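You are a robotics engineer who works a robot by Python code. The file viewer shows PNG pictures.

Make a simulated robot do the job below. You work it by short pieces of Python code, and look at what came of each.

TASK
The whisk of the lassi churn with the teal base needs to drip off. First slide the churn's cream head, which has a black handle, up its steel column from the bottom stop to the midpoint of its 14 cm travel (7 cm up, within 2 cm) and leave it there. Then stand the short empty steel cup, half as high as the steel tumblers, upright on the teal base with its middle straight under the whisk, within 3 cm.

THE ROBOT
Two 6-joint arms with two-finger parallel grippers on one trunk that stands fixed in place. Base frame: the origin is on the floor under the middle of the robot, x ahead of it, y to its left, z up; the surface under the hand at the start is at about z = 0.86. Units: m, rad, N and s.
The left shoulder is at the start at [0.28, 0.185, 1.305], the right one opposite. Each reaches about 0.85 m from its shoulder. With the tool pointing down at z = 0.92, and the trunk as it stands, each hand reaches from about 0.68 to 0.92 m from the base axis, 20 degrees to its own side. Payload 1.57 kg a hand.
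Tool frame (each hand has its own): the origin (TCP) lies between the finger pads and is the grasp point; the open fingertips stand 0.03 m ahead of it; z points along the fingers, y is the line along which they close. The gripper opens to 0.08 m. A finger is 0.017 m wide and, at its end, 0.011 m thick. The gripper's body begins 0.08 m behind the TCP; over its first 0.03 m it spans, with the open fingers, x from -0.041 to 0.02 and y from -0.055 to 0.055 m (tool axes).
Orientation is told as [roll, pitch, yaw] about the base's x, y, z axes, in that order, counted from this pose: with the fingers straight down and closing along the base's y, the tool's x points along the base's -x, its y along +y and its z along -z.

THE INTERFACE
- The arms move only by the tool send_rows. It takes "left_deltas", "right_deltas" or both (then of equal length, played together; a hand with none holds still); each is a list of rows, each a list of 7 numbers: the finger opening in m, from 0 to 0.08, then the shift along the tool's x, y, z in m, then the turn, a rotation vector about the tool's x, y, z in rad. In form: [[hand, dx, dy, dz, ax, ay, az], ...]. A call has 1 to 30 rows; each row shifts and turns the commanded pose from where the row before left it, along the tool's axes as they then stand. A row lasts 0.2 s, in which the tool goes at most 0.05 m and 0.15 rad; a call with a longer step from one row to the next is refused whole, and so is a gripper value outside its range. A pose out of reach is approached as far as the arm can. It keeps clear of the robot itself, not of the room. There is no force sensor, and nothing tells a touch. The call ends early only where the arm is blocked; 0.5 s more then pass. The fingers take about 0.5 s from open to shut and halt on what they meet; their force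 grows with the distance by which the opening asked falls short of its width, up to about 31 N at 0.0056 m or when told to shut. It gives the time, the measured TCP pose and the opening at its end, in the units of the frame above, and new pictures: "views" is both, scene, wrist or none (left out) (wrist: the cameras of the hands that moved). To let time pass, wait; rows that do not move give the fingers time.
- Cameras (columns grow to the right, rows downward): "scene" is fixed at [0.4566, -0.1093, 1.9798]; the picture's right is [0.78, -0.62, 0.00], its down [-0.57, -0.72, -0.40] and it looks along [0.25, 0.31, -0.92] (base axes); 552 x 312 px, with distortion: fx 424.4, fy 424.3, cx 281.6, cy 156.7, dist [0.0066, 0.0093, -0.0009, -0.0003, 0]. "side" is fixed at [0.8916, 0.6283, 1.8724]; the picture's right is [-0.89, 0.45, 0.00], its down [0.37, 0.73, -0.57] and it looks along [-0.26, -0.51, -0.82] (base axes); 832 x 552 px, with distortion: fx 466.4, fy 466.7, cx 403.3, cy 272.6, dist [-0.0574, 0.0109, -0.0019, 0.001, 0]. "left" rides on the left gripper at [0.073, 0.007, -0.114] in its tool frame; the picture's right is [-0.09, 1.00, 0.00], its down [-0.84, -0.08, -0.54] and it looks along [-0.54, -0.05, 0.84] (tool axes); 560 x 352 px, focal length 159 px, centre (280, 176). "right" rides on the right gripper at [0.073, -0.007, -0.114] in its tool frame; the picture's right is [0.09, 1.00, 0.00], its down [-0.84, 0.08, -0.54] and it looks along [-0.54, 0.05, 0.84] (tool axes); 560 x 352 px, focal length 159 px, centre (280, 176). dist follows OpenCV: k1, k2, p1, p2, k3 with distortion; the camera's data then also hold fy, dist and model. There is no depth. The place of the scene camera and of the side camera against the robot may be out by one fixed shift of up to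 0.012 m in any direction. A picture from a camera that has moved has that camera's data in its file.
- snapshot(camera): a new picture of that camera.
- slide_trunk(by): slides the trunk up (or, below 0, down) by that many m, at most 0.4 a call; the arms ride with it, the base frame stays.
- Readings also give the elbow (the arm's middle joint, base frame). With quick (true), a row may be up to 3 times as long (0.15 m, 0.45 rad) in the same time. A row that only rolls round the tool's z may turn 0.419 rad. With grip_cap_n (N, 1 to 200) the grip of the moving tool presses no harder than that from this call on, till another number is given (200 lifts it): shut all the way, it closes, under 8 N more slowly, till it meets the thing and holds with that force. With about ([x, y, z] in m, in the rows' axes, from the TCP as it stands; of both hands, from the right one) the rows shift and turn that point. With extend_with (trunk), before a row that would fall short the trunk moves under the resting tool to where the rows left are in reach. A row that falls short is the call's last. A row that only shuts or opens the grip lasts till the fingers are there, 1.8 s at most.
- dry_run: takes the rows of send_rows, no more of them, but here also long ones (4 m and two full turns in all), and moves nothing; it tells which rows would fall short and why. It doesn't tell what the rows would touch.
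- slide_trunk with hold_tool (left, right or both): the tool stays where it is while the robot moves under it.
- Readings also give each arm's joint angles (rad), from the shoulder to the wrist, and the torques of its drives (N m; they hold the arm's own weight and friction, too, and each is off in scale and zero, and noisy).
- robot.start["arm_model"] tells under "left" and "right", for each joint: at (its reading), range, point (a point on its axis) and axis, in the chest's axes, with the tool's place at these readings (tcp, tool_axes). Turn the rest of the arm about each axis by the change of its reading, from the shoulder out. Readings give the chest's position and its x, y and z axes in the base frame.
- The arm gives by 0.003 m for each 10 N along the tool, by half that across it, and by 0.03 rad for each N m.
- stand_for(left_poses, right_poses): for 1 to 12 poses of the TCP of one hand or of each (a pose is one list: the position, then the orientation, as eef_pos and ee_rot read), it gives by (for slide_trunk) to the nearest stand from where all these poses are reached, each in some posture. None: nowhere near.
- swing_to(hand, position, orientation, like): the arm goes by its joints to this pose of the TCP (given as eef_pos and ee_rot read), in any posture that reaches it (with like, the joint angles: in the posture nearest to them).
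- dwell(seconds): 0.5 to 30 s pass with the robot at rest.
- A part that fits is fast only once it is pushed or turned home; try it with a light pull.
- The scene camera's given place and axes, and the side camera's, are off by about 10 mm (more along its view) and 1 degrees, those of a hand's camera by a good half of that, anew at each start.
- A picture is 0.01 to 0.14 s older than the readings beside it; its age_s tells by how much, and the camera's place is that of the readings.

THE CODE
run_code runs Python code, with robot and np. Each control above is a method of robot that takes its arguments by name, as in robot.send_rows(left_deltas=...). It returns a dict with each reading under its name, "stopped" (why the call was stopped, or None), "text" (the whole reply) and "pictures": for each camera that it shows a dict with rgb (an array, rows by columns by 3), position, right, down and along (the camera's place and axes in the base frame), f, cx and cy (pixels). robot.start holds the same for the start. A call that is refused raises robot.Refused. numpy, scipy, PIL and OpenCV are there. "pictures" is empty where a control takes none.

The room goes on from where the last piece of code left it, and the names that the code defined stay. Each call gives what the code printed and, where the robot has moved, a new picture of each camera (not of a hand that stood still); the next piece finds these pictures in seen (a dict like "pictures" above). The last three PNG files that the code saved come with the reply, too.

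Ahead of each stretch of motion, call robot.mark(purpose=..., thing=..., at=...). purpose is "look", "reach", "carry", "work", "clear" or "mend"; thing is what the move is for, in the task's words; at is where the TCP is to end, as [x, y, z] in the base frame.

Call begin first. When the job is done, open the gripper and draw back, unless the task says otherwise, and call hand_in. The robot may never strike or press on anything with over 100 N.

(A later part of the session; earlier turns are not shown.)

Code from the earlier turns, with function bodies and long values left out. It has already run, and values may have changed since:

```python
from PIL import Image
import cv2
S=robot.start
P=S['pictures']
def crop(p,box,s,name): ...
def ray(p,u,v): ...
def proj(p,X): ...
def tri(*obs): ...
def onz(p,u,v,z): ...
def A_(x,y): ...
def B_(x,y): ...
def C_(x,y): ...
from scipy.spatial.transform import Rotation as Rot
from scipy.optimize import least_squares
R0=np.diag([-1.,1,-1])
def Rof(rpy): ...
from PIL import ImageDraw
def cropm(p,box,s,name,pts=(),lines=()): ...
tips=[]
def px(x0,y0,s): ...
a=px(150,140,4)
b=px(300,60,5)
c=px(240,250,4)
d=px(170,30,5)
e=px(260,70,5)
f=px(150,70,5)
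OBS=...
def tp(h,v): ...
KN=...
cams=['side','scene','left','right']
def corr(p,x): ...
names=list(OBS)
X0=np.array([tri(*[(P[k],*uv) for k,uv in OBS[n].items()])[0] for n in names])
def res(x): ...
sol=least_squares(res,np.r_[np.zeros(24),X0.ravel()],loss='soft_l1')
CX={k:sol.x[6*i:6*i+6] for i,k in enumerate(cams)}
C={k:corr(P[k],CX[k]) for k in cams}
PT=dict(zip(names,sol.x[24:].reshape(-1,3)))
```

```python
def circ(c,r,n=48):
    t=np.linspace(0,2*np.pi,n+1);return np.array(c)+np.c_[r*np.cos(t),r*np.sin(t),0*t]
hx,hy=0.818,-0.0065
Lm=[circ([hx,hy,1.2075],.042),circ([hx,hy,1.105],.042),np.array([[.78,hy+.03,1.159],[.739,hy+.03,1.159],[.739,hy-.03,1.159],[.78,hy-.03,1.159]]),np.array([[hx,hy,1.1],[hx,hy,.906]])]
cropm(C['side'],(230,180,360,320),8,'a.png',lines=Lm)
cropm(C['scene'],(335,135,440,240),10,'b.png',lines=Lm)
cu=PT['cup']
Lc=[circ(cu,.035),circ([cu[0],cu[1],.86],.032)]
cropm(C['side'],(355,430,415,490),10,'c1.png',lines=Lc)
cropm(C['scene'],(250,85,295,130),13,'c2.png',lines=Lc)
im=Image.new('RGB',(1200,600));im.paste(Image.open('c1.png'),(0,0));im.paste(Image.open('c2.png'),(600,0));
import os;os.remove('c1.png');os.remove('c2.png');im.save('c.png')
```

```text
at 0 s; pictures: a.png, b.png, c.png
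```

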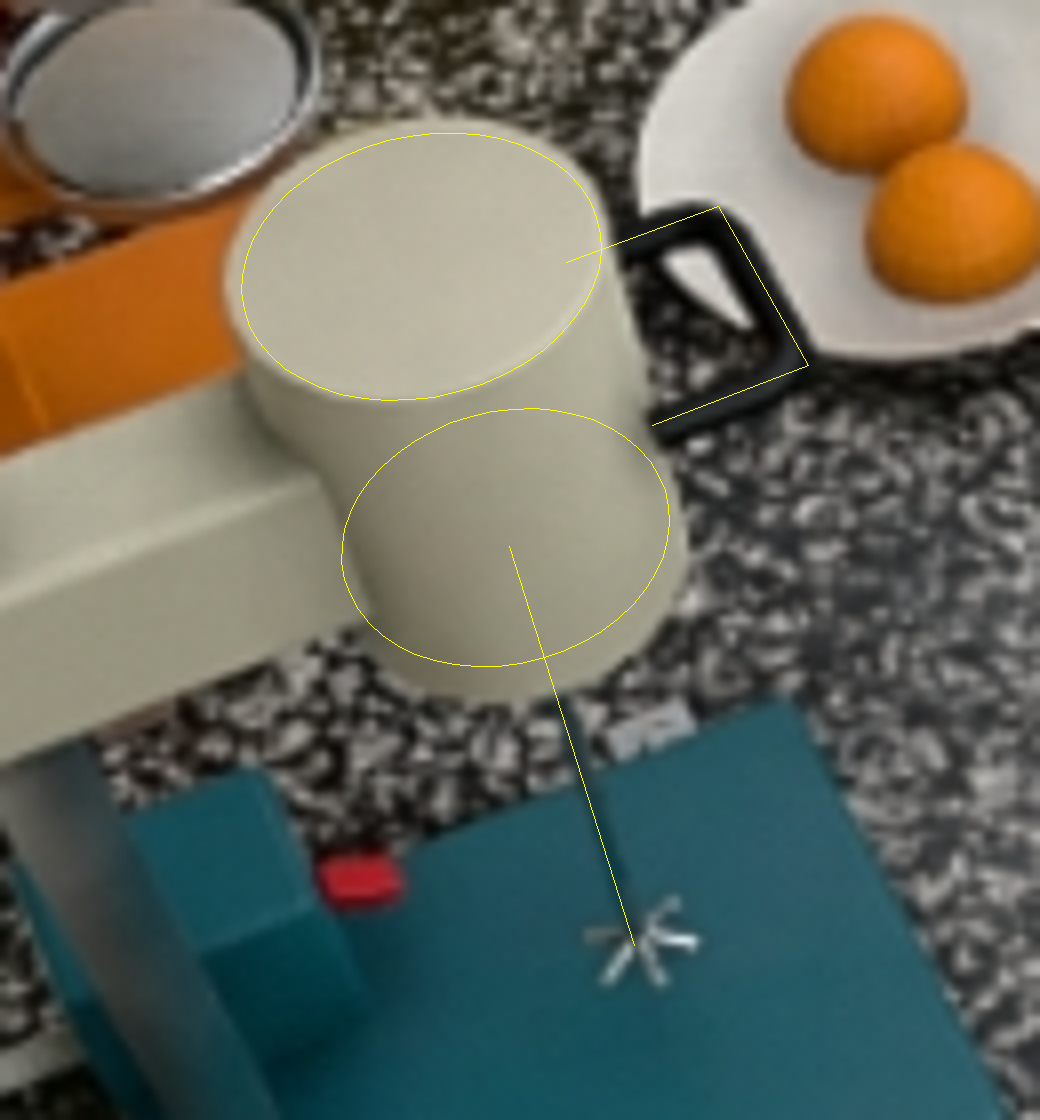

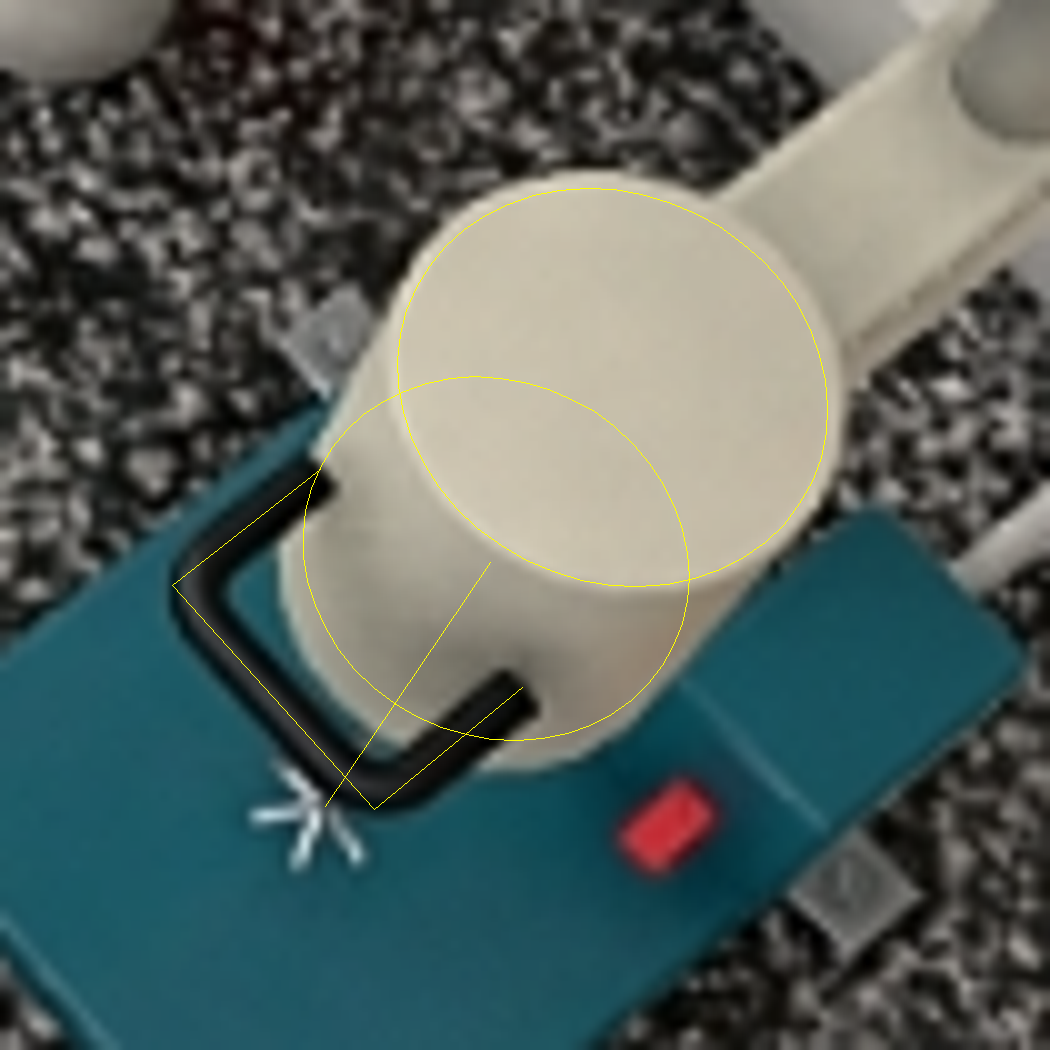

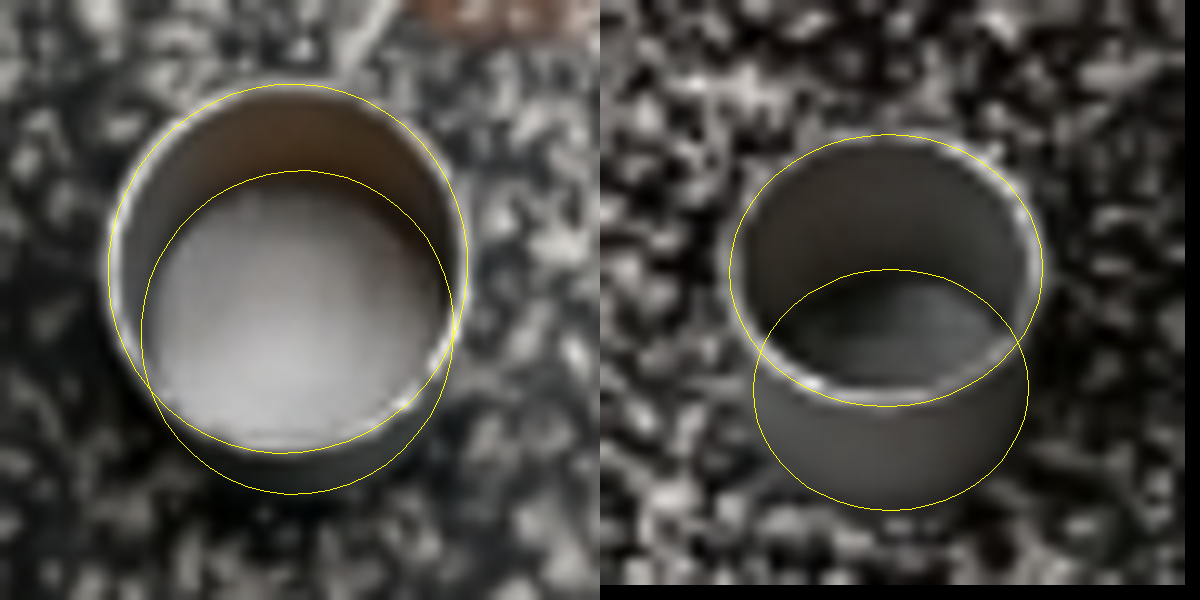

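```python
from scipy.spatial.transform import Slerp
def rows_from(p0,R0_,poses):
    rows=[];p=np.array(p0,float);R=R0_
    for g,q,Q in poses:
        rows.append([float(g),*(R.T@(np.array(q)-p)).tolist(),*Rot.from_matrix(R.T@Q).as_rotvec().tolist()])
        p=np.array(q,float);R=Q
    return rows
def bez(cps,t):
    cps=[np.array(c,float) for c in cps]
    while len(cps)>1: cps=[a*(1-t)+b*t for a,b in zip(cps[:-1],cps[1:])]
    return cps[0]
def ease(n,ramp=2.5):
    i=np.arange(n)+.5
    v=np.minimum(1,np.minimum(i,n-i)/ramp+.15);return np.cumsum(v)/v.sum()
def path(cps,Ra,Rb,ga,gb,n,rot_end=1.0,ramp=2.5):
    ts=np.linspace(0,1,400);pts=np.array([bez(cps,t) for t in ts])
    s=np.r_[0,np.cumsum(np.linalg.norm(np.diff(pts,axis=0),axis=1))];s/=s[-1]
    sl=Slerp([0,1],Rot.from_matrix([Ra,Rb]));out=[]
    for u in ease(n,ramp):
        u=min(u,1);w=min(1,u/rot_end)
        out.append((ga+(gb-ga)*w,bez(cps,np.interp(u,s,ts)),sl(w).as_matrix()))
    return out
def chk(rows):
    r=np.array(rows);return len(r),np.linalg.norm(r[:,1:4],axis=1).max().round(4),np.linalg.norm(r[:,4:],axis=1).max().round(3)
def Rzy(z,y):
    z=np.array(z,float);z/=np.linalg.norm(z);y=np.array(y,float);y-=z*(y@z);y/=np.linalg.norm(y)
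    return np.c_[np.cross(y,z),y,z]
AM=S['arm_model']
def fk(h,q,chest=None):
    m=AM[h];chest=np.array(S['chest position']) if chest is None else np.array(chest)
    T=np.eye(4);pts=[]
    for a,pt,ax,qq in zip(m['at'],m['point'],m['axis'],q):
        pts.append((T@np.r_[pt,1])[:3]+chest)
        ax=np.array(ax)
        if np.linalg.norm(ax)<.5: continue
        Rr=Rot.from_rotvec(ax/np.linalg.norm(ax)*(qq-a)).as_matrix()
        M=np.eye(4);M[:3,:3]=Rr;M[:3,3]=np.array(pt)-Rr@np.array(pt);T=T@M
    return (T@np.r_[m['tcp'],1])[:3]+chest,T[:3,:3]@np.array(m['tool_axes']).T,np.array(pts)
def ik(h,p,R,q0,chest=None):
    idx=[0,1,3,4,5,6];q0=np.array(q0,float)
    def r(x):
        q=q0.copy();q[idx]=x;pp,RR,_=fk(h,q,chest)
        return np.r_[pp-p,.3*Rot.from_matrix(RR.T@R).as_rotvec()]
    s=least_squares(r,q0[idx]);q=q0.copy();q[idx]=s.x
    return q,np.linalg.norm(s.fun)
def trace(h,poses,q0,every=3,chest=None):
    q=np.array(q0)
    for i,(g,p,R) in enumerate(poses):
        q,e=ik(h,p,R,q,chest)
        if i%every==0 or i==len(poses)-1:
            pts=fk(h,q,chest)[2];print(i,np.round(p,3),q.round(2),round(e,4),'elbow',pts[3].round(2),'wrist',pts[5].round(2))
    return q
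pR=np.array(S['right_eef_pos']);RR=Rof(S['right_ee_rot'])
for sgn in (1,-1):
    Rg=Rzy([1,0,0],[0,0,sgn])
    ps=path([pR,[.63,-.08,1.25],[.63,-.006,1.159],[.685,-.006,1.159]],RR,Rg,.08,.05,20)
    ps+=path([ps[-1][1],[.729,-.006,1.159]],Rg,Rg,.05,.05,3)
    ps+=path([ps[-1][1],[.729,-.006,1.229]],Rg,Rg,.05,.05,3)
    rows=rows_from(pR,RR,ps);print(sgn,chk(rows))
    print(robot.dry_run(right_deltas=rows)['text'])
    trace('right',ps,S['right_joint angles'])
```

```text
1 (26, np.float64(0.0362), np.float64(0.115))
right hand would fall short: row 10, 11, 12, 13, 14, 15, 16, 17, 18, 19, 20 (row 10: joint 3 at its end (1 is at the shoulder); short by 0.018 m and 0.122 rad; another posture of the arm reaches the last pose; with extend_with the robot looks for a place from which the rows are in reach)
0 [ 0.588 -0.162  1.383] [-0.06 -0.08  0.    1.86  0.02  1.33  0.08] 0.0 elbow [ 0.29 -0.18  1.64] wrist [ 0.58 -0.17  1.61]
3 [ 0.599 -0.138  1.345] [-0.02 -0.15  0.    2.1   0.21  0.97  0.13] 0.0 elbow [ 0.27 -0.18  1.64] wrist [ 0.55 -0.18  1.56]
6 [ 0.61  -0.111  1.304] [-0.03 -0.2   0.    2.39  0.59  0.52 -0.  ] 0.0 elbow [ 0.25 -0.19  1.63] wrist [ 0.51 -0.18  1.49]
9 [ 0.62  -0.083  1.263] [-0.14 -0.11  0.    2.66  2.32  0.33 -1.46] 0.0 elbow [ 0.28 -0.18  1.64] wrist [ 0.47 -0.16  1.41]
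12 [ 0.631 -0.054  1.222] [-0.38  0.27  0.    2.82  3.19  1.04 -1.91] 0.0 elbow [ 0.39 -0.14  1.61] wrist [ 0.44 -0.12  1.32]
15 [ 0.647 -0.025  1.184] [-0.66  0.75  0.    2.71  3.61  1.63 -1.61] 0.0 elbow [ 0.48 -0.03  1.52] wrist [ 0.43 -0.07  1.23]
18 [ 0.679 -0.006  1.159] [-0.78  1.    0.    2.44  3.92  1.76 -1.39] 0.0 elbow [0.49 0.02 1.45] wrist [ 0.45 -0.01  1.16]
21 [ 0.718 -0.006  1.159] [-0.7   1.    0.    2.32  3.85  1.71 -1.45] 0.0 elbow [0.51 0.01 1.45] wrist [ 0.49 -0.01  1.16]
24 [ 0.729 -0.006  1.212] [-0.67  0.81  0.    2.37  3.82  1.61 -1.54] 0.0 elbow [ 0.49 -0.02  1.5 ] wrist [ 0.5  -0.01  1.21]
25 [ 0.729 -0.006  1.229] [-0.67  0.75  0.    2.39  3.81  1.57 -1.57] 0.0 elbow [ 0.48 -0.03  1.52] wrist [ 0.5  -0.01  1.23]
-1 (26, np.float64(0.0362), np.float64(0.115))
every row is in reach
0 [ 0.588 -0.162  1.383] [-0.09 -0.07  0.    1.86 -0.03  1.33  0.07] 0.0 elbow [ 0.29 -0.18  1.64] wrist [ 0.58 -0.16  1.61]
3 [ 0.599 -0.138  1.345] [-0.31 -0.11  0.    2.06 -0.28  1.05  0.23] 0.0 elbow [ 0.28 -0.18  1.64] wrist [ 0.55 -0.1   1.56]
6 [ 0.61  -0.111  1.304] [-0.55 -0.08  0.    2.27 -0.73  0.82  0.61] 0.0 elbow [ 0.29 -0.18  1.64] wrist [ 0.51 -0.04  1.49]
9 [ 0.62  -0.083  1.263] [-0.75  0.08  0.    2.44 -1.33  0.8   1.18] 0.0 elbow [ 0.33 -0.14  1.63] wrist [ 0.47 -0.01  1.41]
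12 [ 0.631 -0.054  1.222] [-0.88  0.37  0.    2.54 -1.8   1.03  1.65] 0.0 elbow [ 0.38 -0.07  1.6 ] wrist [0.44 0.01 1.32]
15 [ 0.647 -0.025  1.184] [-0.92  0.73  0.    2.52 -2.05  1.39  1.85] 0.0 elbow [0.43 0.01 1.53] wrist [0.43 0.02 1.23]
18 [ 0.679 -0.006  1.159] [-0.81  0.99  0.    2.42 -2.29  1.72  1.79] 0.0 elbow [0.48 0.03 1.46] wrist [ 0.45 -0.    1.16]
21 [ 0.718 -0.006  1.159] [-0.7   1.    0.    2.32 -2.44  1.71  1.69] 0.0 elbow [0.51 0.01 1.45] wrist [ 0.49 -0.01  1.16]
24 [ 0.729 -0.006  1.212] [-0.67  0.81  0.    2.37 -2.47  1.61  1.6 ] 0.0 elbow [ 0.49 -0.02  1.5 ] wrist [ 0.5  -0.01  1.21]
25 [ 0.729 -0.006  1.229] [-0.67  0.75  0.    2.39 -2.47  1.57  1.57] 0.0 elbow [ 0.48 -0.03  1.52] wrist [ 0.5  -0.01  1.23]
at 0 s; pictures: scene, side
```

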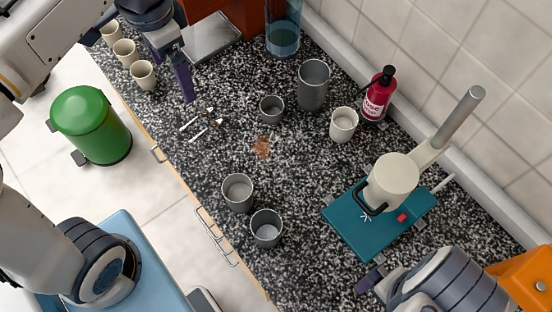

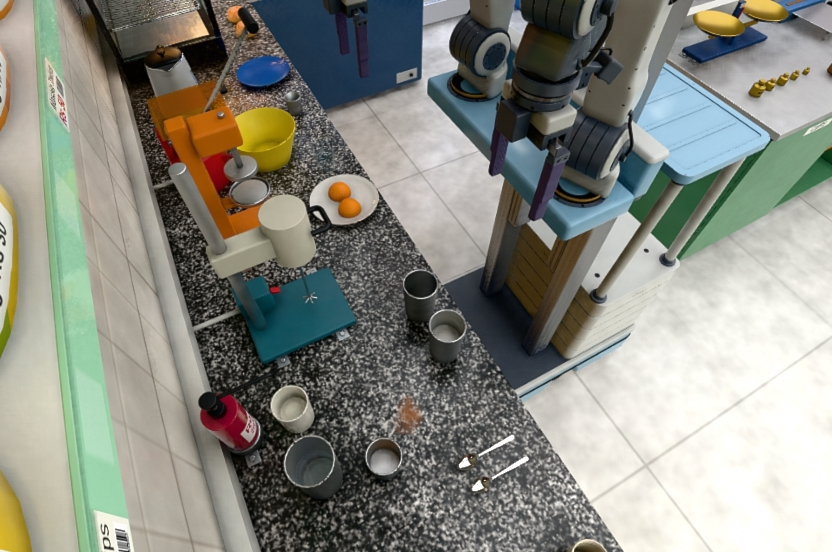

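```python
print('platform corner', tri((C['side'],430,79),(C['scene'],215,420)))
for z in (1.12,1.15,1.18): print(z,onz(C['side'],568,223,z),onz(C['scene'],123,212,z))
t=np.radians(15);zt=np.array([np.cos(t),0,-np.sin(t)])
Rg=Rzy(zt,[0,0,-1])
bar=np.array([.7405,-.0065,1.159])
G=bar-.013*zt; pre=bar-.065*zt
ps=path([pR,[.64,-.09,1.29],pre-.04*zt+[0,0,.01],pre],RR,Rg,.08,.04,17)
rows=rows_from(pR,RR,ps);print(chk(rows),G,pre)
ps2=ps+path([pre,G],Rg,Rg,.04,.04,3)+path([G,G+[0,0,.07]],Rg,Rg,.04,.04,3)
r=robot.dry_run(right_deltas=rows_from(pR,RR,ps2));print(r['text'])
trace('right',ps2,S['right_joint angles'],2)
```

```text
platform corner (array([ 0.364 , -0.1491,  1.2781]), [0.0523, 0.0523])
1.12 [0.2881 0.2132 1.12  ] [0.3473 0.2962 1.12  ]
1.15 [0.3127 0.2299 1.15  ] [0.3509 0.2822 1.15  ]
1.18 [0.3373 0.2466 1.18  ] [0.3545 0.2682 1.18  ]
(17, np.float64(0.0187), np.float64(0.128)) [ 0.72794296 -0.0065      1.16236465] [ 0.67771482 -0.0065      1.17582324]
every row is in reach
0 [ 0.589 -0.161  1.383] [-0.09 -0.07  0.    1.85 -0.03  1.33  0.07] 0.0 elbow [ 0.29 -0.18  1.64] wrist [ 0.58 -0.16  1.61]
2 [ 0.601 -0.143  1.359] [-0.24 -0.09  0.    1.97 -0.18  1.14  0.12] 0.0 elbow [ 0.29 -0.18  1.64] wrist [ 0.57 -0.11  1.58]
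4 [ 0.613 -0.12   1.331] [-0.4  -0.08  0.    2.11 -0.4   0.94  0.25] 0.0 elbow [ 0.29 -0.18  1.64] wrist [ 0.54 -0.07  1.54]
6 [ 0.622 -0.098  1.303] [-0.55 -0.04  0.    2.24 -0.73  0.79  0.49] 0.0 elbow [ 0.3  -0.17  1.63] wrist [ 0.52 -0.04  1.49]
8 [ 0.631 -0.075  1.275] [-0.68  0.04  0.    2.36 -1.16  0.72  0.85] 0.0 elbow [ 0.32 -0.15  1.63] wrist [ 0.49 -0.01  1.44]
10 [ 0.64  -0.053  1.246] [-0.78  0.18  0.    2.46 -1.62  0.78  1.24] 0.0 elbow [ 0.35 -0.12  1.62] wrist [0.47 0.   1.38]
12 [ 0.649 -0.031  1.218] [-0.84  0.38  0.    2.52 -1.97  0.97  1.51] 0.0 elbow [ 0.38 -0.07  1.6 ] wrist [0.45 0.01 1.32]
14 [ 0.663 -0.011  1.189] [-0.83  0.61  0.    2.53 -2.23  1.23  1.64] 0.0 elbow [ 0.43 -0.02  1.55] wrist [0.45 0.   1.26]
16 [ 0.678 -0.006  1.176] [-0.78  0.72  0.    2.51 -2.38  1.37  1.64] 0.0 elbow [ 0.45 -0.01  1.53] wrist [ 0.46 -0.01  1.23]
18 [ 0.716 -0.006  1.166] [-0.68  0.77  0.    2.4  -2.46  1.33  1.59] 0.0 elbow [ 0.48 -0.02  1.52] wrist [ 0.5  -0.01  1.22]
20 [ 0.728 -0.006  1.179] [-0.66  0.72  0.    2.38 -2.48  1.28  1.55] 0.0 elbow [ 0.47 -0.03  1.53] wrist [ 0.51 -0.01  1.24]
22 [ 0.728 -0.006  1.232] [-0.66  0.54  0.    2.41 -2.44  1.15  1.44] 0.0 elbow [ 0.44 -0.06  1.57] wrist [ 0.51 -0.01  1.29]
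at 0 s; pictures: scene, side
```

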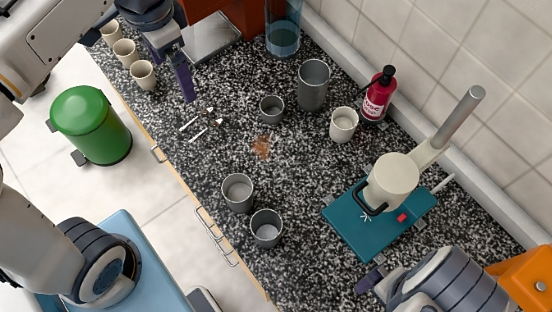

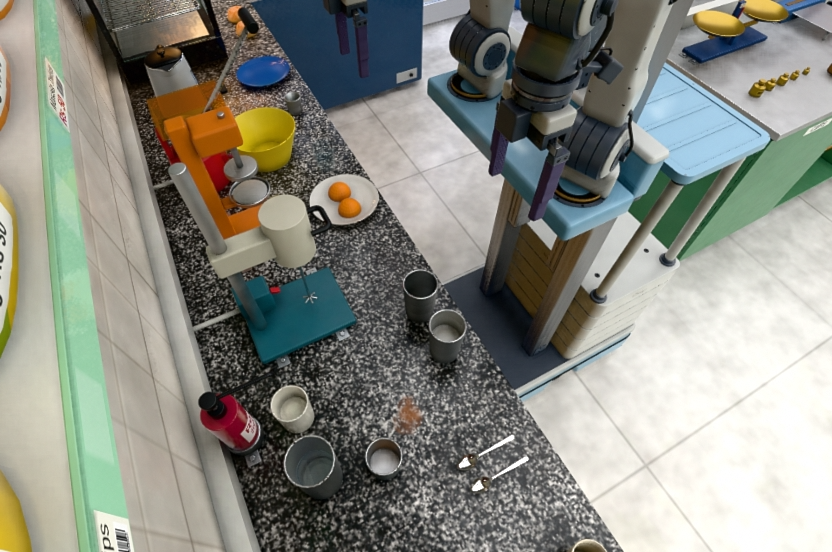

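```python
print('lever',tri((C['side'],248,20),(C['right'],110,255)))
ps=path([pR,[.66,-.09,1.29],pre-.03*zt+[0,0,.008],pre],RR,Rg,.08,.04,16)
rows=rows_from(pR,RR,ps);print(chk(rows))
dr=robot.dry_run(right_deltas=rows);print(dr['text'].split('\n')[0])
assert 'every row' in dr['text']
robot.mark(purpose='reach',thing="the churn head's black handle",at=G.tolist())
r=robot.send_rows(right_deltas=rows,views='both');print(r['text'])
def cam(k,pic):
    if k in('side','scene'): return corr(pic,CX[k])
    return pic
pp=r['pictures']
hl=[np.array([[.78,hy+.03,1.159],[.7405,hy+.03,1.159],[.7405,hy-.03,1.159],[.78,hy-.03,1.159]]),circ([hx,hy,1.2075],.045)]
cropm(pp['right'],(160,60,400,260),4,'a.png',lines=hl)
cropm(cam('side',pp['side']),(240,130,420,290),6,'b.png',lines=hl)
```

```text
lever (array([ 0.7295, -0.3708,  1.3868]), [0.0006, 0.0006])
(16, np.float64(0.0199), np.float64(0.137))
every row is in reach
clock: 3.7
left_eef_pos: [0.558, 0.302, 1.4416]
left_ee_rot: [0.0, -0.001, -0.001]
left_gripper_width: 0.0801
left_joint angles: [0.401, -0.08, 0.0, 1.663, 0.0, 1.557, -0.401]
left_joint torques: [0.03, -6.71, 0.15, -7.23, -0.02, 0.02, 0.0]
left_elbow: [0.2881, 0.1873, 1.6327]
right_eef_pos: [0.678, -0.0045, 1.1744]
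right_ee_rot: [-1.311, -0.004, 1.566]
right_gripper_width: 0.0398
right_joint angles: [-0.789, 0.728, 0.0, 2.499, -2.367, 1.37, 1.637]
right_joint torques: [0.13, -11.91, 0.13, -1.0, -0.06, 1.11, -0.05]
right_elbow: [0.4503, -0.0105, 1.5267]
right joints allow a turn about the tool's z of: [1.222, -4.538]
trunk travel left (down, up): [-0.9, 0.09]
chest position: [0.2805, 0.0009, 1.3048]
chest axes: [[1.0, 0.0, -0.0001], [0.0, 1.0, -0.0001], [0.0001, 0.0001, 1.0]]
Traceback (most recent call last):
  File "code8", line 15, in <module>
    cropm(cam('side',pp['side']),(240,130,420,290),6,'b.png',lines=hl)
                     ~~^^^^^^^^
KeyError: 'side'
at 4 s; pictures: scene, right, side, a.png
```

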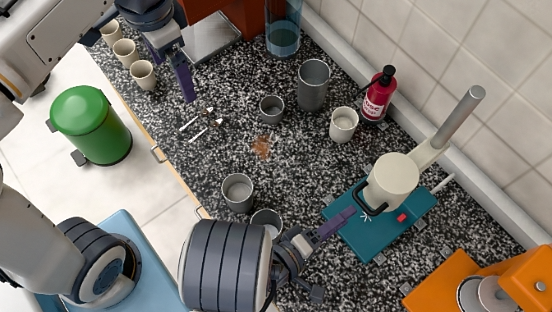

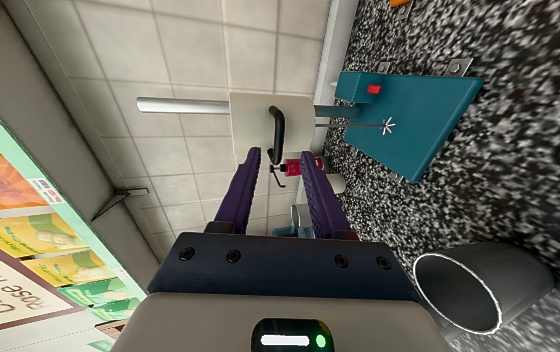

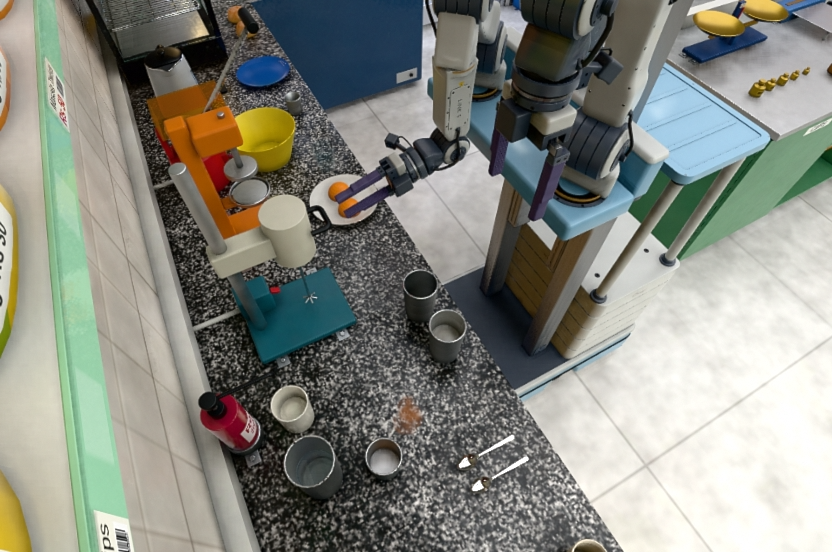

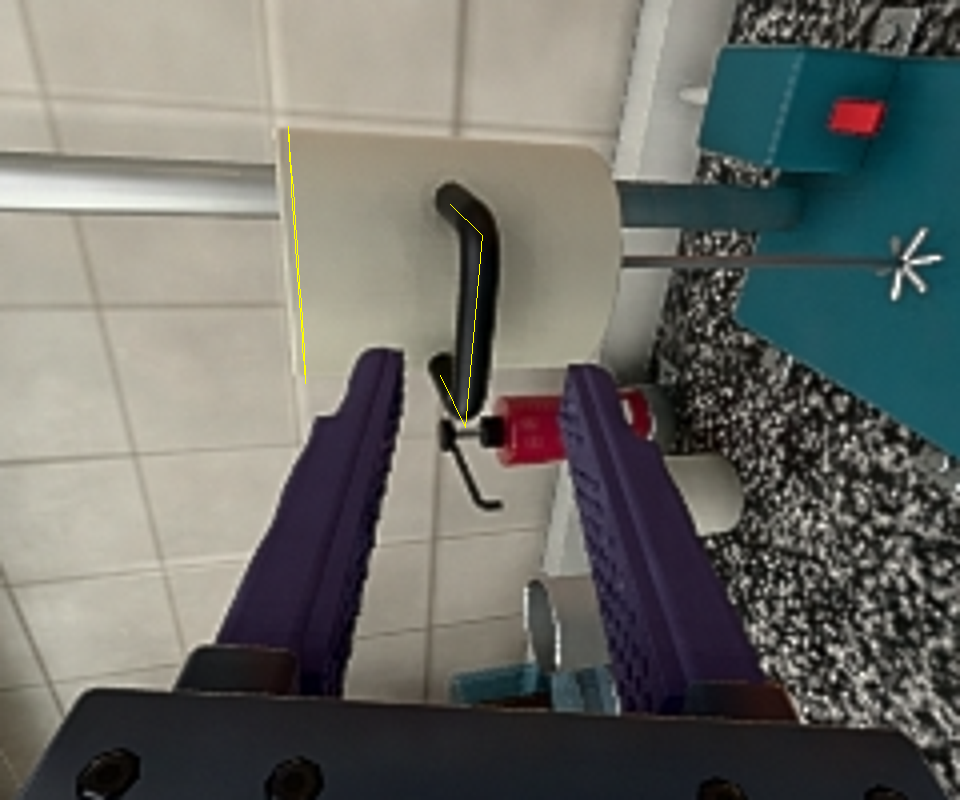

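```python
ps=path([pre,G+[0,0,.001]],Rg,Rg,.04,.04,4,ramp=2)
ps+=[(.04,ps[-1][1],Rg),(0.0,ps[-1][1],Rg)]
rows=rows_from(pre,Rg,ps)
r=robot.send_rows(right_deltas=rows,views='wrist');print(r['text'])
cmdR=ps[-1][1]
cropm(r['pictures']['right'],(160,60,400,260),4,'a.png',lines=hl)
```

```text
clock: 5.7
left_eef_pos: [0.5578, 0.3019, 1.4416]
left_ee_rot: [0.0, -0.001, -0.001]
left_gripper_width: 0.0801
left_joint angles: [0.401, -0.08, 0.0, 1.665, 0.0, 1.557, -0.401]
left_joint torques: [0.02, -7.06, 0.0, -7.31, -0.05, 0.02, -0.02]
left_elbow: [0.2881, 0.1873, 1.6327]
right_eef_pos: [0.7272, -0.0056, 1.1641]
right_ee_rot: [-1.315, -0.002, 1.569]
right_gripper_width: 0.0117
right_joint angles: [-0.665, 0.782, 0.0, 2.36, -2.475, 1.314, 1.573]
right_joint torques: [-0.59, -10.82, 0.17, -0.41, -0.13, -0.04, 0.02]
right_elbow: [0.4838, -0.0263, 1.5158]
right joints allow a turn about the tool's z of: [1.396, -4.538]
trunk travel left (down, up): [-0.9, 0.09]
chest position: [0.2803, 0.0008, 1.3049]
chest axes: [[1.0, 0.0, 0.0001], [0.0, 1.0, 0.0], [-0.0001, 0.0, 1.0]]
at 6 s; pictures: scene, right, side, a.png
```

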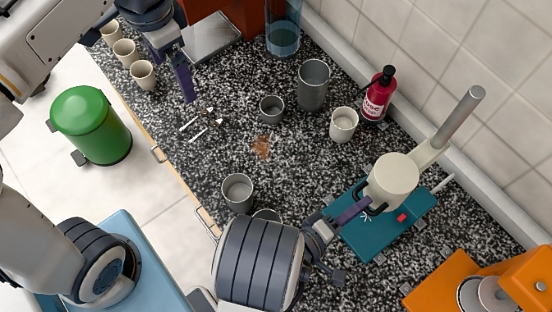

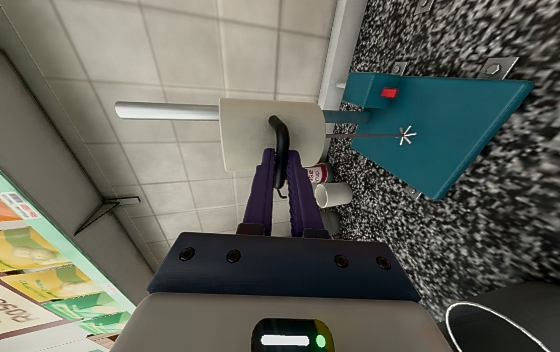

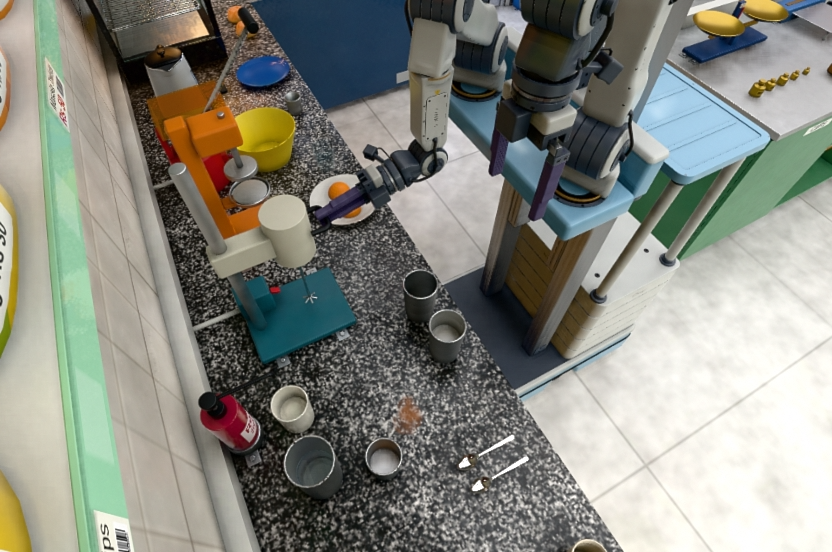

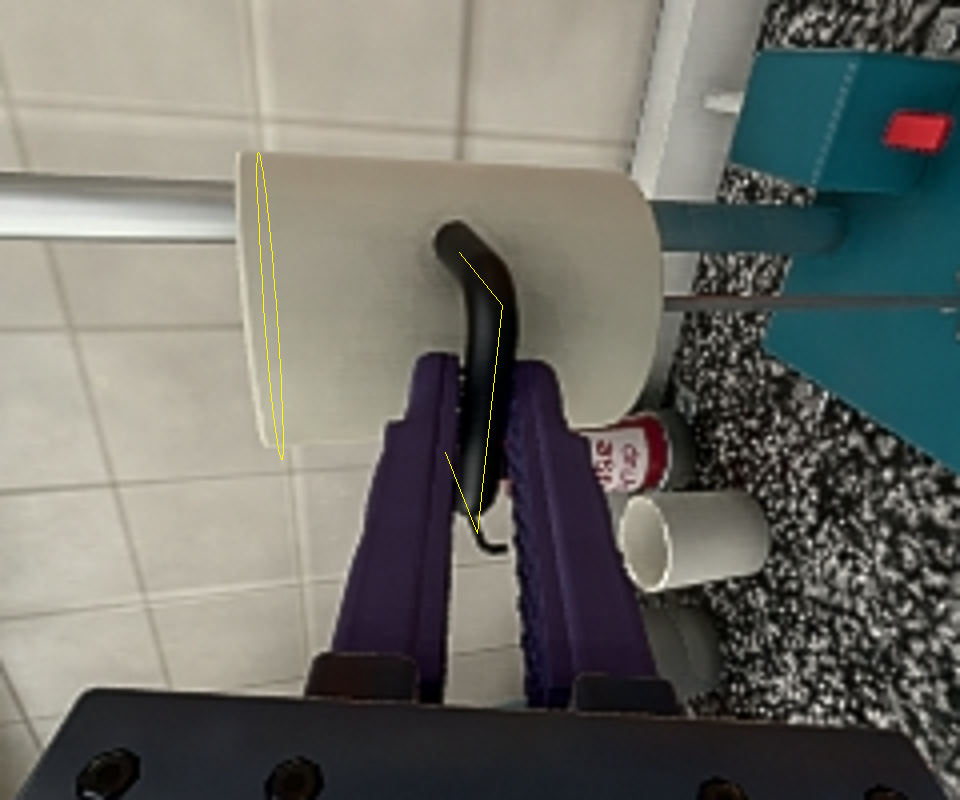

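```python
up=cmdR+[0,0,.073]
robot.mark(purpose='work',thing="the churn's cream head",at=up.tolist())
ps=path([cmdR,up],Rg,Rg,0,0,8)
r=robot.send_rows(right_deltas=rows_from(cmdR,Rg,ps),views='wrist');print(r['text'])
cmdR=up
def model(dz): return [np.array([[.78,hy+.03,1.159],[.7405,hy+.03,1.159],[.7405,hy-.03,1.159],[.78,hy-.03,1.159]])+[0,0,dz],circ([hx,hy,1.210+dz],.045),circ([hx-.002,hy,.906+dz],.014)]
sd=cam('side',robot.snapshot(camera='side')['pictures']['side']);sc=cam('scene',robot.snapshot(camera='scene')['pictures']['scene'])
cropm(sd,(220,150,370,320),6,'a.png',lines=model(.07))
cropm(sc,(330,120,460,250),8,'b.png',lines=model(.07))
```

```text
clock: 7.8
left_eef_pos: [0.5571, 0.3033, 1.4409]
left_ee_rot: [0.0, 0.001, -0.001]
left_gripper_width: 0.0801
left_joint angles: [0.4, -0.08, 0.0, 1.663, 0.0, 1.557, -0.401]
left_joint torques: [0.19, -7.3, -0.07, -7.06, -0.02, -0.03, 0.0]
left_elbow: [0.286, 0.1878, 1.6356]
right_eef_pos: [0.728, -0.0055, 1.2284]
right_ee_rot: [-1.281, 0.005, 1.571]
right_gripper_width: 0.0117
right_joint angles: [-0.66, 0.525, 0.0, 2.402, -2.428, 1.117, 1.421]
right_joint torques: [2.37, -22.39, 0.22, -5.84, 0.54, 5.73, -0.03]
right_elbow: [0.4344, -0.0659, 1.5716]
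right joints allow a turn about the tool's z of: [1.571, -4.363]
trunk travel left (down, up): [-0.9, 0.09]
chest position: [0.2804, -0.0002, 1.3042]
chest axes: [[1.0, 0.0, -0.0008], [0.0, 1.0, -0.0004], [0.0008, 0.0004, 1.0]]
at 8 s; pictures: scene, right, side, a.png, b.png
```

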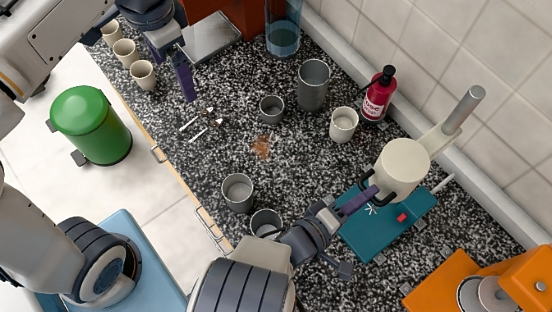

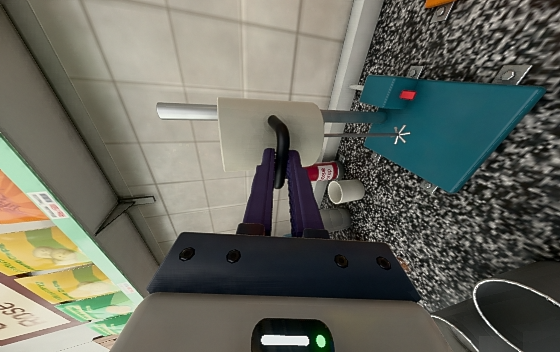

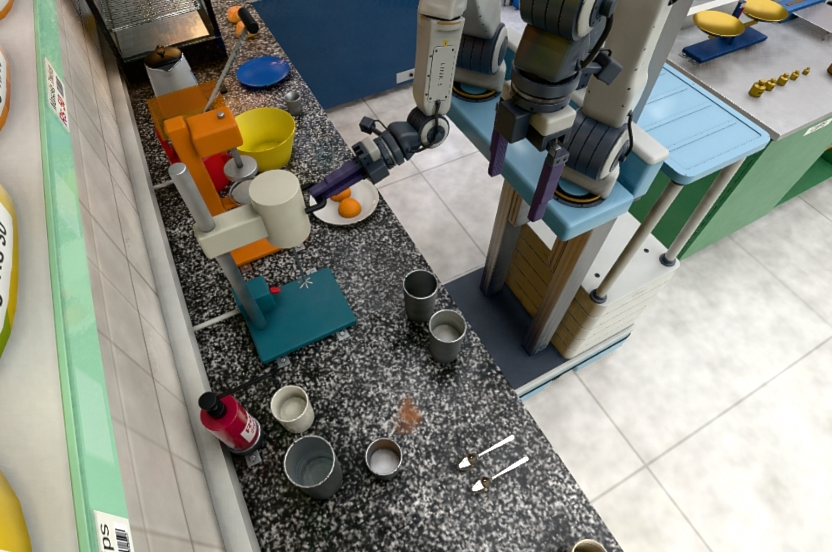

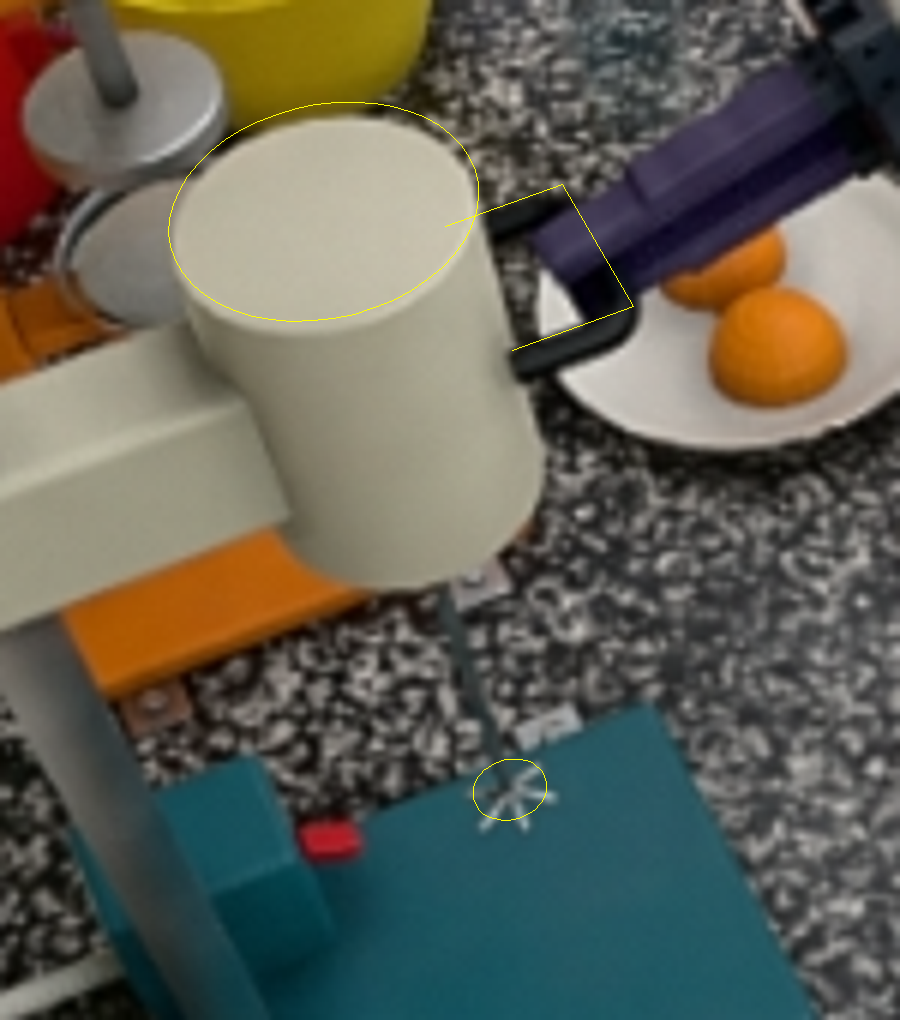

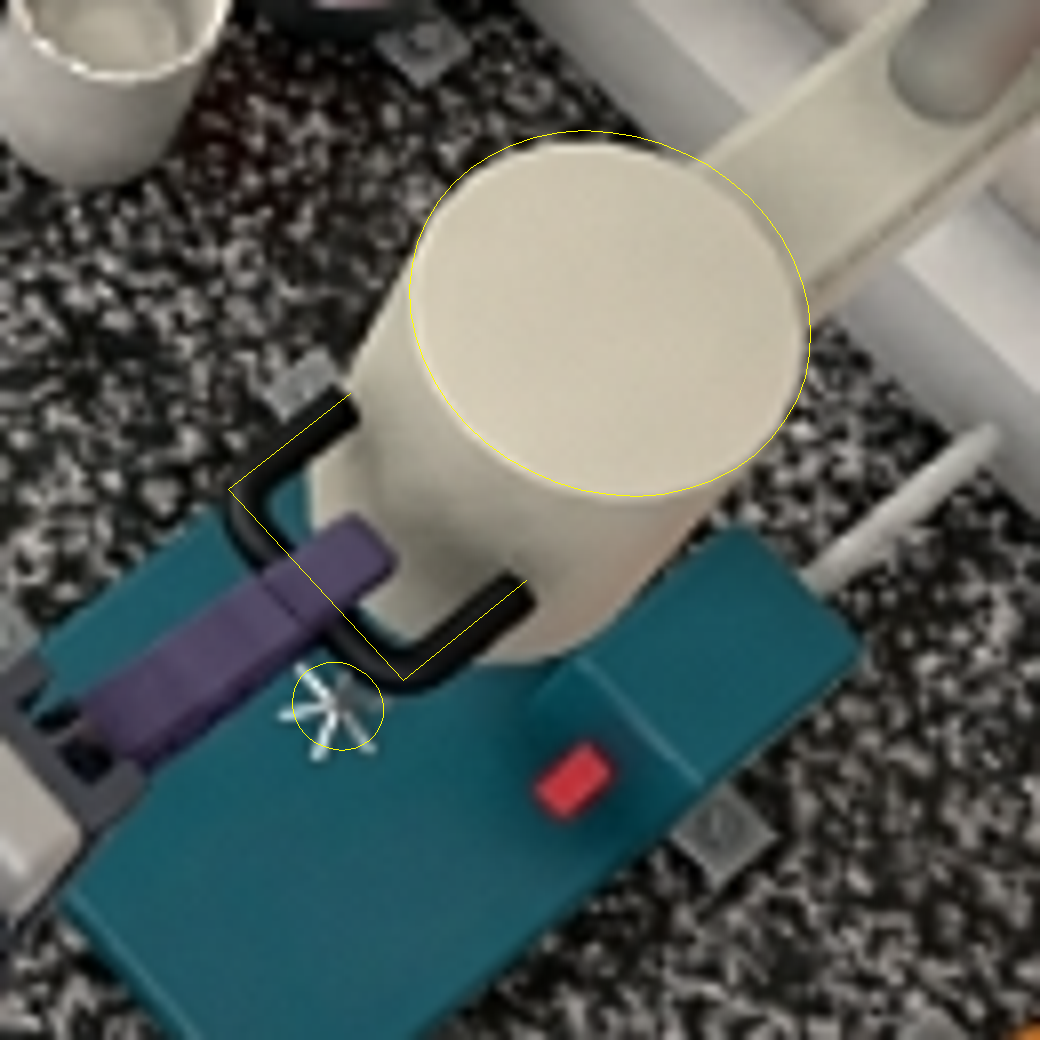

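```python
up2=cmdR+[0,0,.006]
ps=[(0,cmdR+[0,0,.003],Rg),(0,up2,Rg),(0,up2,Rg)]
r=robot.send_rows(right_deltas=rows_from(cmdR,Rg,ps));print(r['right_eef_pos'])
cmdR=up2
rel=up2-[0,0,.007]
park=np.array([.59,-.18,1.38])
ps=[(.036,rel,Rg)]
b1=rel-.05*zt
ps+=[(.036,rel-.008*zt,Rg),(.036,rel-.026*zt,Rg),(.036,b1,Rg)]
Rpark=Slerp([0,1],Rot.from_matrix([Rg,RR]))(.85).as_matrix()
ps+=path([b1,b1-.04*zt+[0,0,.01],[.63,-.10,1.33],park],Rg,Rpark,.036,.08,13,ramp=1.6)
rows=rows_from(cmdR,Rg,ps);print(chk(rows))
dr=robot.dry_run(right_deltas=rows);print(dr['text'].split('\n')[0])
trace('right',ps,r['right_joint angles'],2)
assert 'every row' in dr['text']
robot.mark(purpose='clear',thing="the churn head's black handle",at=park.tolist())
r=robot.send_rows(right_deltas=rows);print(r['text'])
sd=cam('side',robot.snapshot(camera='side')['pictures']['side']);sc=cam('scene',robot.snapshot(camera='scene')['pictures']['scene'])
cropm(sd,(220,150,370,320),6,'a.png',lines=model(.07))
cropm(sc,(330,120,460,250),8,'b.png',lines=model(.07))
```

```text
[0.7276, -0.0051, 1.2349]
(17, np.float64(0.024), np.float64(0.139))
every row is in reach
0 [ 0.728 -0.006  1.235] [-0.66  0.53  0.    2.41 -2.44  1.15  1.43] 0.0 elbow [ 0.44 -0.06  1.57] wrist [ 0.51 -0.01  1.29]
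2 [ 0.703 -0.006  1.242] [-0.71  0.48  0.    2.48 -2.38  1.17  1.44] 0.0 elbow [ 0.42 -0.06  1.58] wrist [ 0.49 -0.01  1.3 ]
4 [ 0.672 -0.008  1.253] [-0.81  0.39  0.    2.54 -2.24  1.13  1.43] 0.0 elbow [ 0.39 -0.07  1.6 ] wrist [ 0.46 -0.    1.32]
6 [ 0.65  -0.03   1.278] [-0.84  0.18  0.    2.51 -1.87  0.92  1.25] 0.0 elbow [ 0.34 -0.12  1.62] wrist [0.45 0.   1.38]
8 [ 0.636 -0.06   1.301] [-0.77  0.01  0.    2.43 -1.46  0.79  0.95] 0.0 elbow [ 0.31 -0.16  1.63] wrist [ 0.46 -0.01  1.43]
10 [ 0.625 -0.092  1.323] [-0.65 -0.1   0.    2.33 -1.01  0.78  0.6 ] 0.0 elbow [ 0.28 -0.18  1.64] wrist [ 0.48 -0.03  1.49]
12 [ 0.614 -0.124  1.345] [-0.48 -0.16  0.    2.2  -0.62  0.87  0.29] 0.0 elbow [ 0.26 -0.19  1.63] wrist [ 0.51 -0.07  1.53]
14 [ 0.601 -0.157  1.365] [-0.28 -0.17  0.    2.07 -0.33  1.04  0.08] 0.0 elbow [ 0.26 -0.19  1.63] wrist [ 0.54 -0.11  1.58]
16 [ 0.59 -0.18  1.38] [-0.13 -0.16  0.    1.97 -0.17  1.18 -0.02] 0.0 elbow [ 0.26 -0.19  1.63] wrist [ 0.55 -0.15  1.6 ]
clock: 12.4
left_eef_pos: [0.5571, 0.3023, 1.4421]
left_ee_rot: [0.0, -0.001, -0.001]
left_gripper_width: 0.0801
left_joint angles: [0.401, -0.08, 0.0, 1.663, 0.0, 1.557, -0.401]
left_joint torques: [0.17, -6.97, -0.06, -7.16, -0.03, 0.0, 0.0]
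left_elbow: [0.286, 0.1878, 1.6356]
right_eef_pos: [0.5895, -0.1797, 1.3806]
right_ee_rot: [-0.163, -0.133, 0.213]
right_gripper_width: 0.0786
right_joint angles: [-0.126, -0.157, 0.0, 1.967, -0.164, 1.19, -0.026]
right_joint torques: [-0.41, -4.47, 0.13, -4.94, -0.21, -0.01, -0.03]
right_elbow: [0.2631, -0.1841, 1.636]
right joints allow a turn about the tool's z of: [2.967, -2.967]
trunk travel left (down, up): [-0.9, 0.09]
chest position: [0.2789, -0.0002, 1.3036]
chest axes: [[1.0, 0.0, 0.0], [0.0, 1.0, 0.0], [0.0, 0.0, 1.0]]
at 12 s; pictures: scene, right, side, a.png, b.png
```

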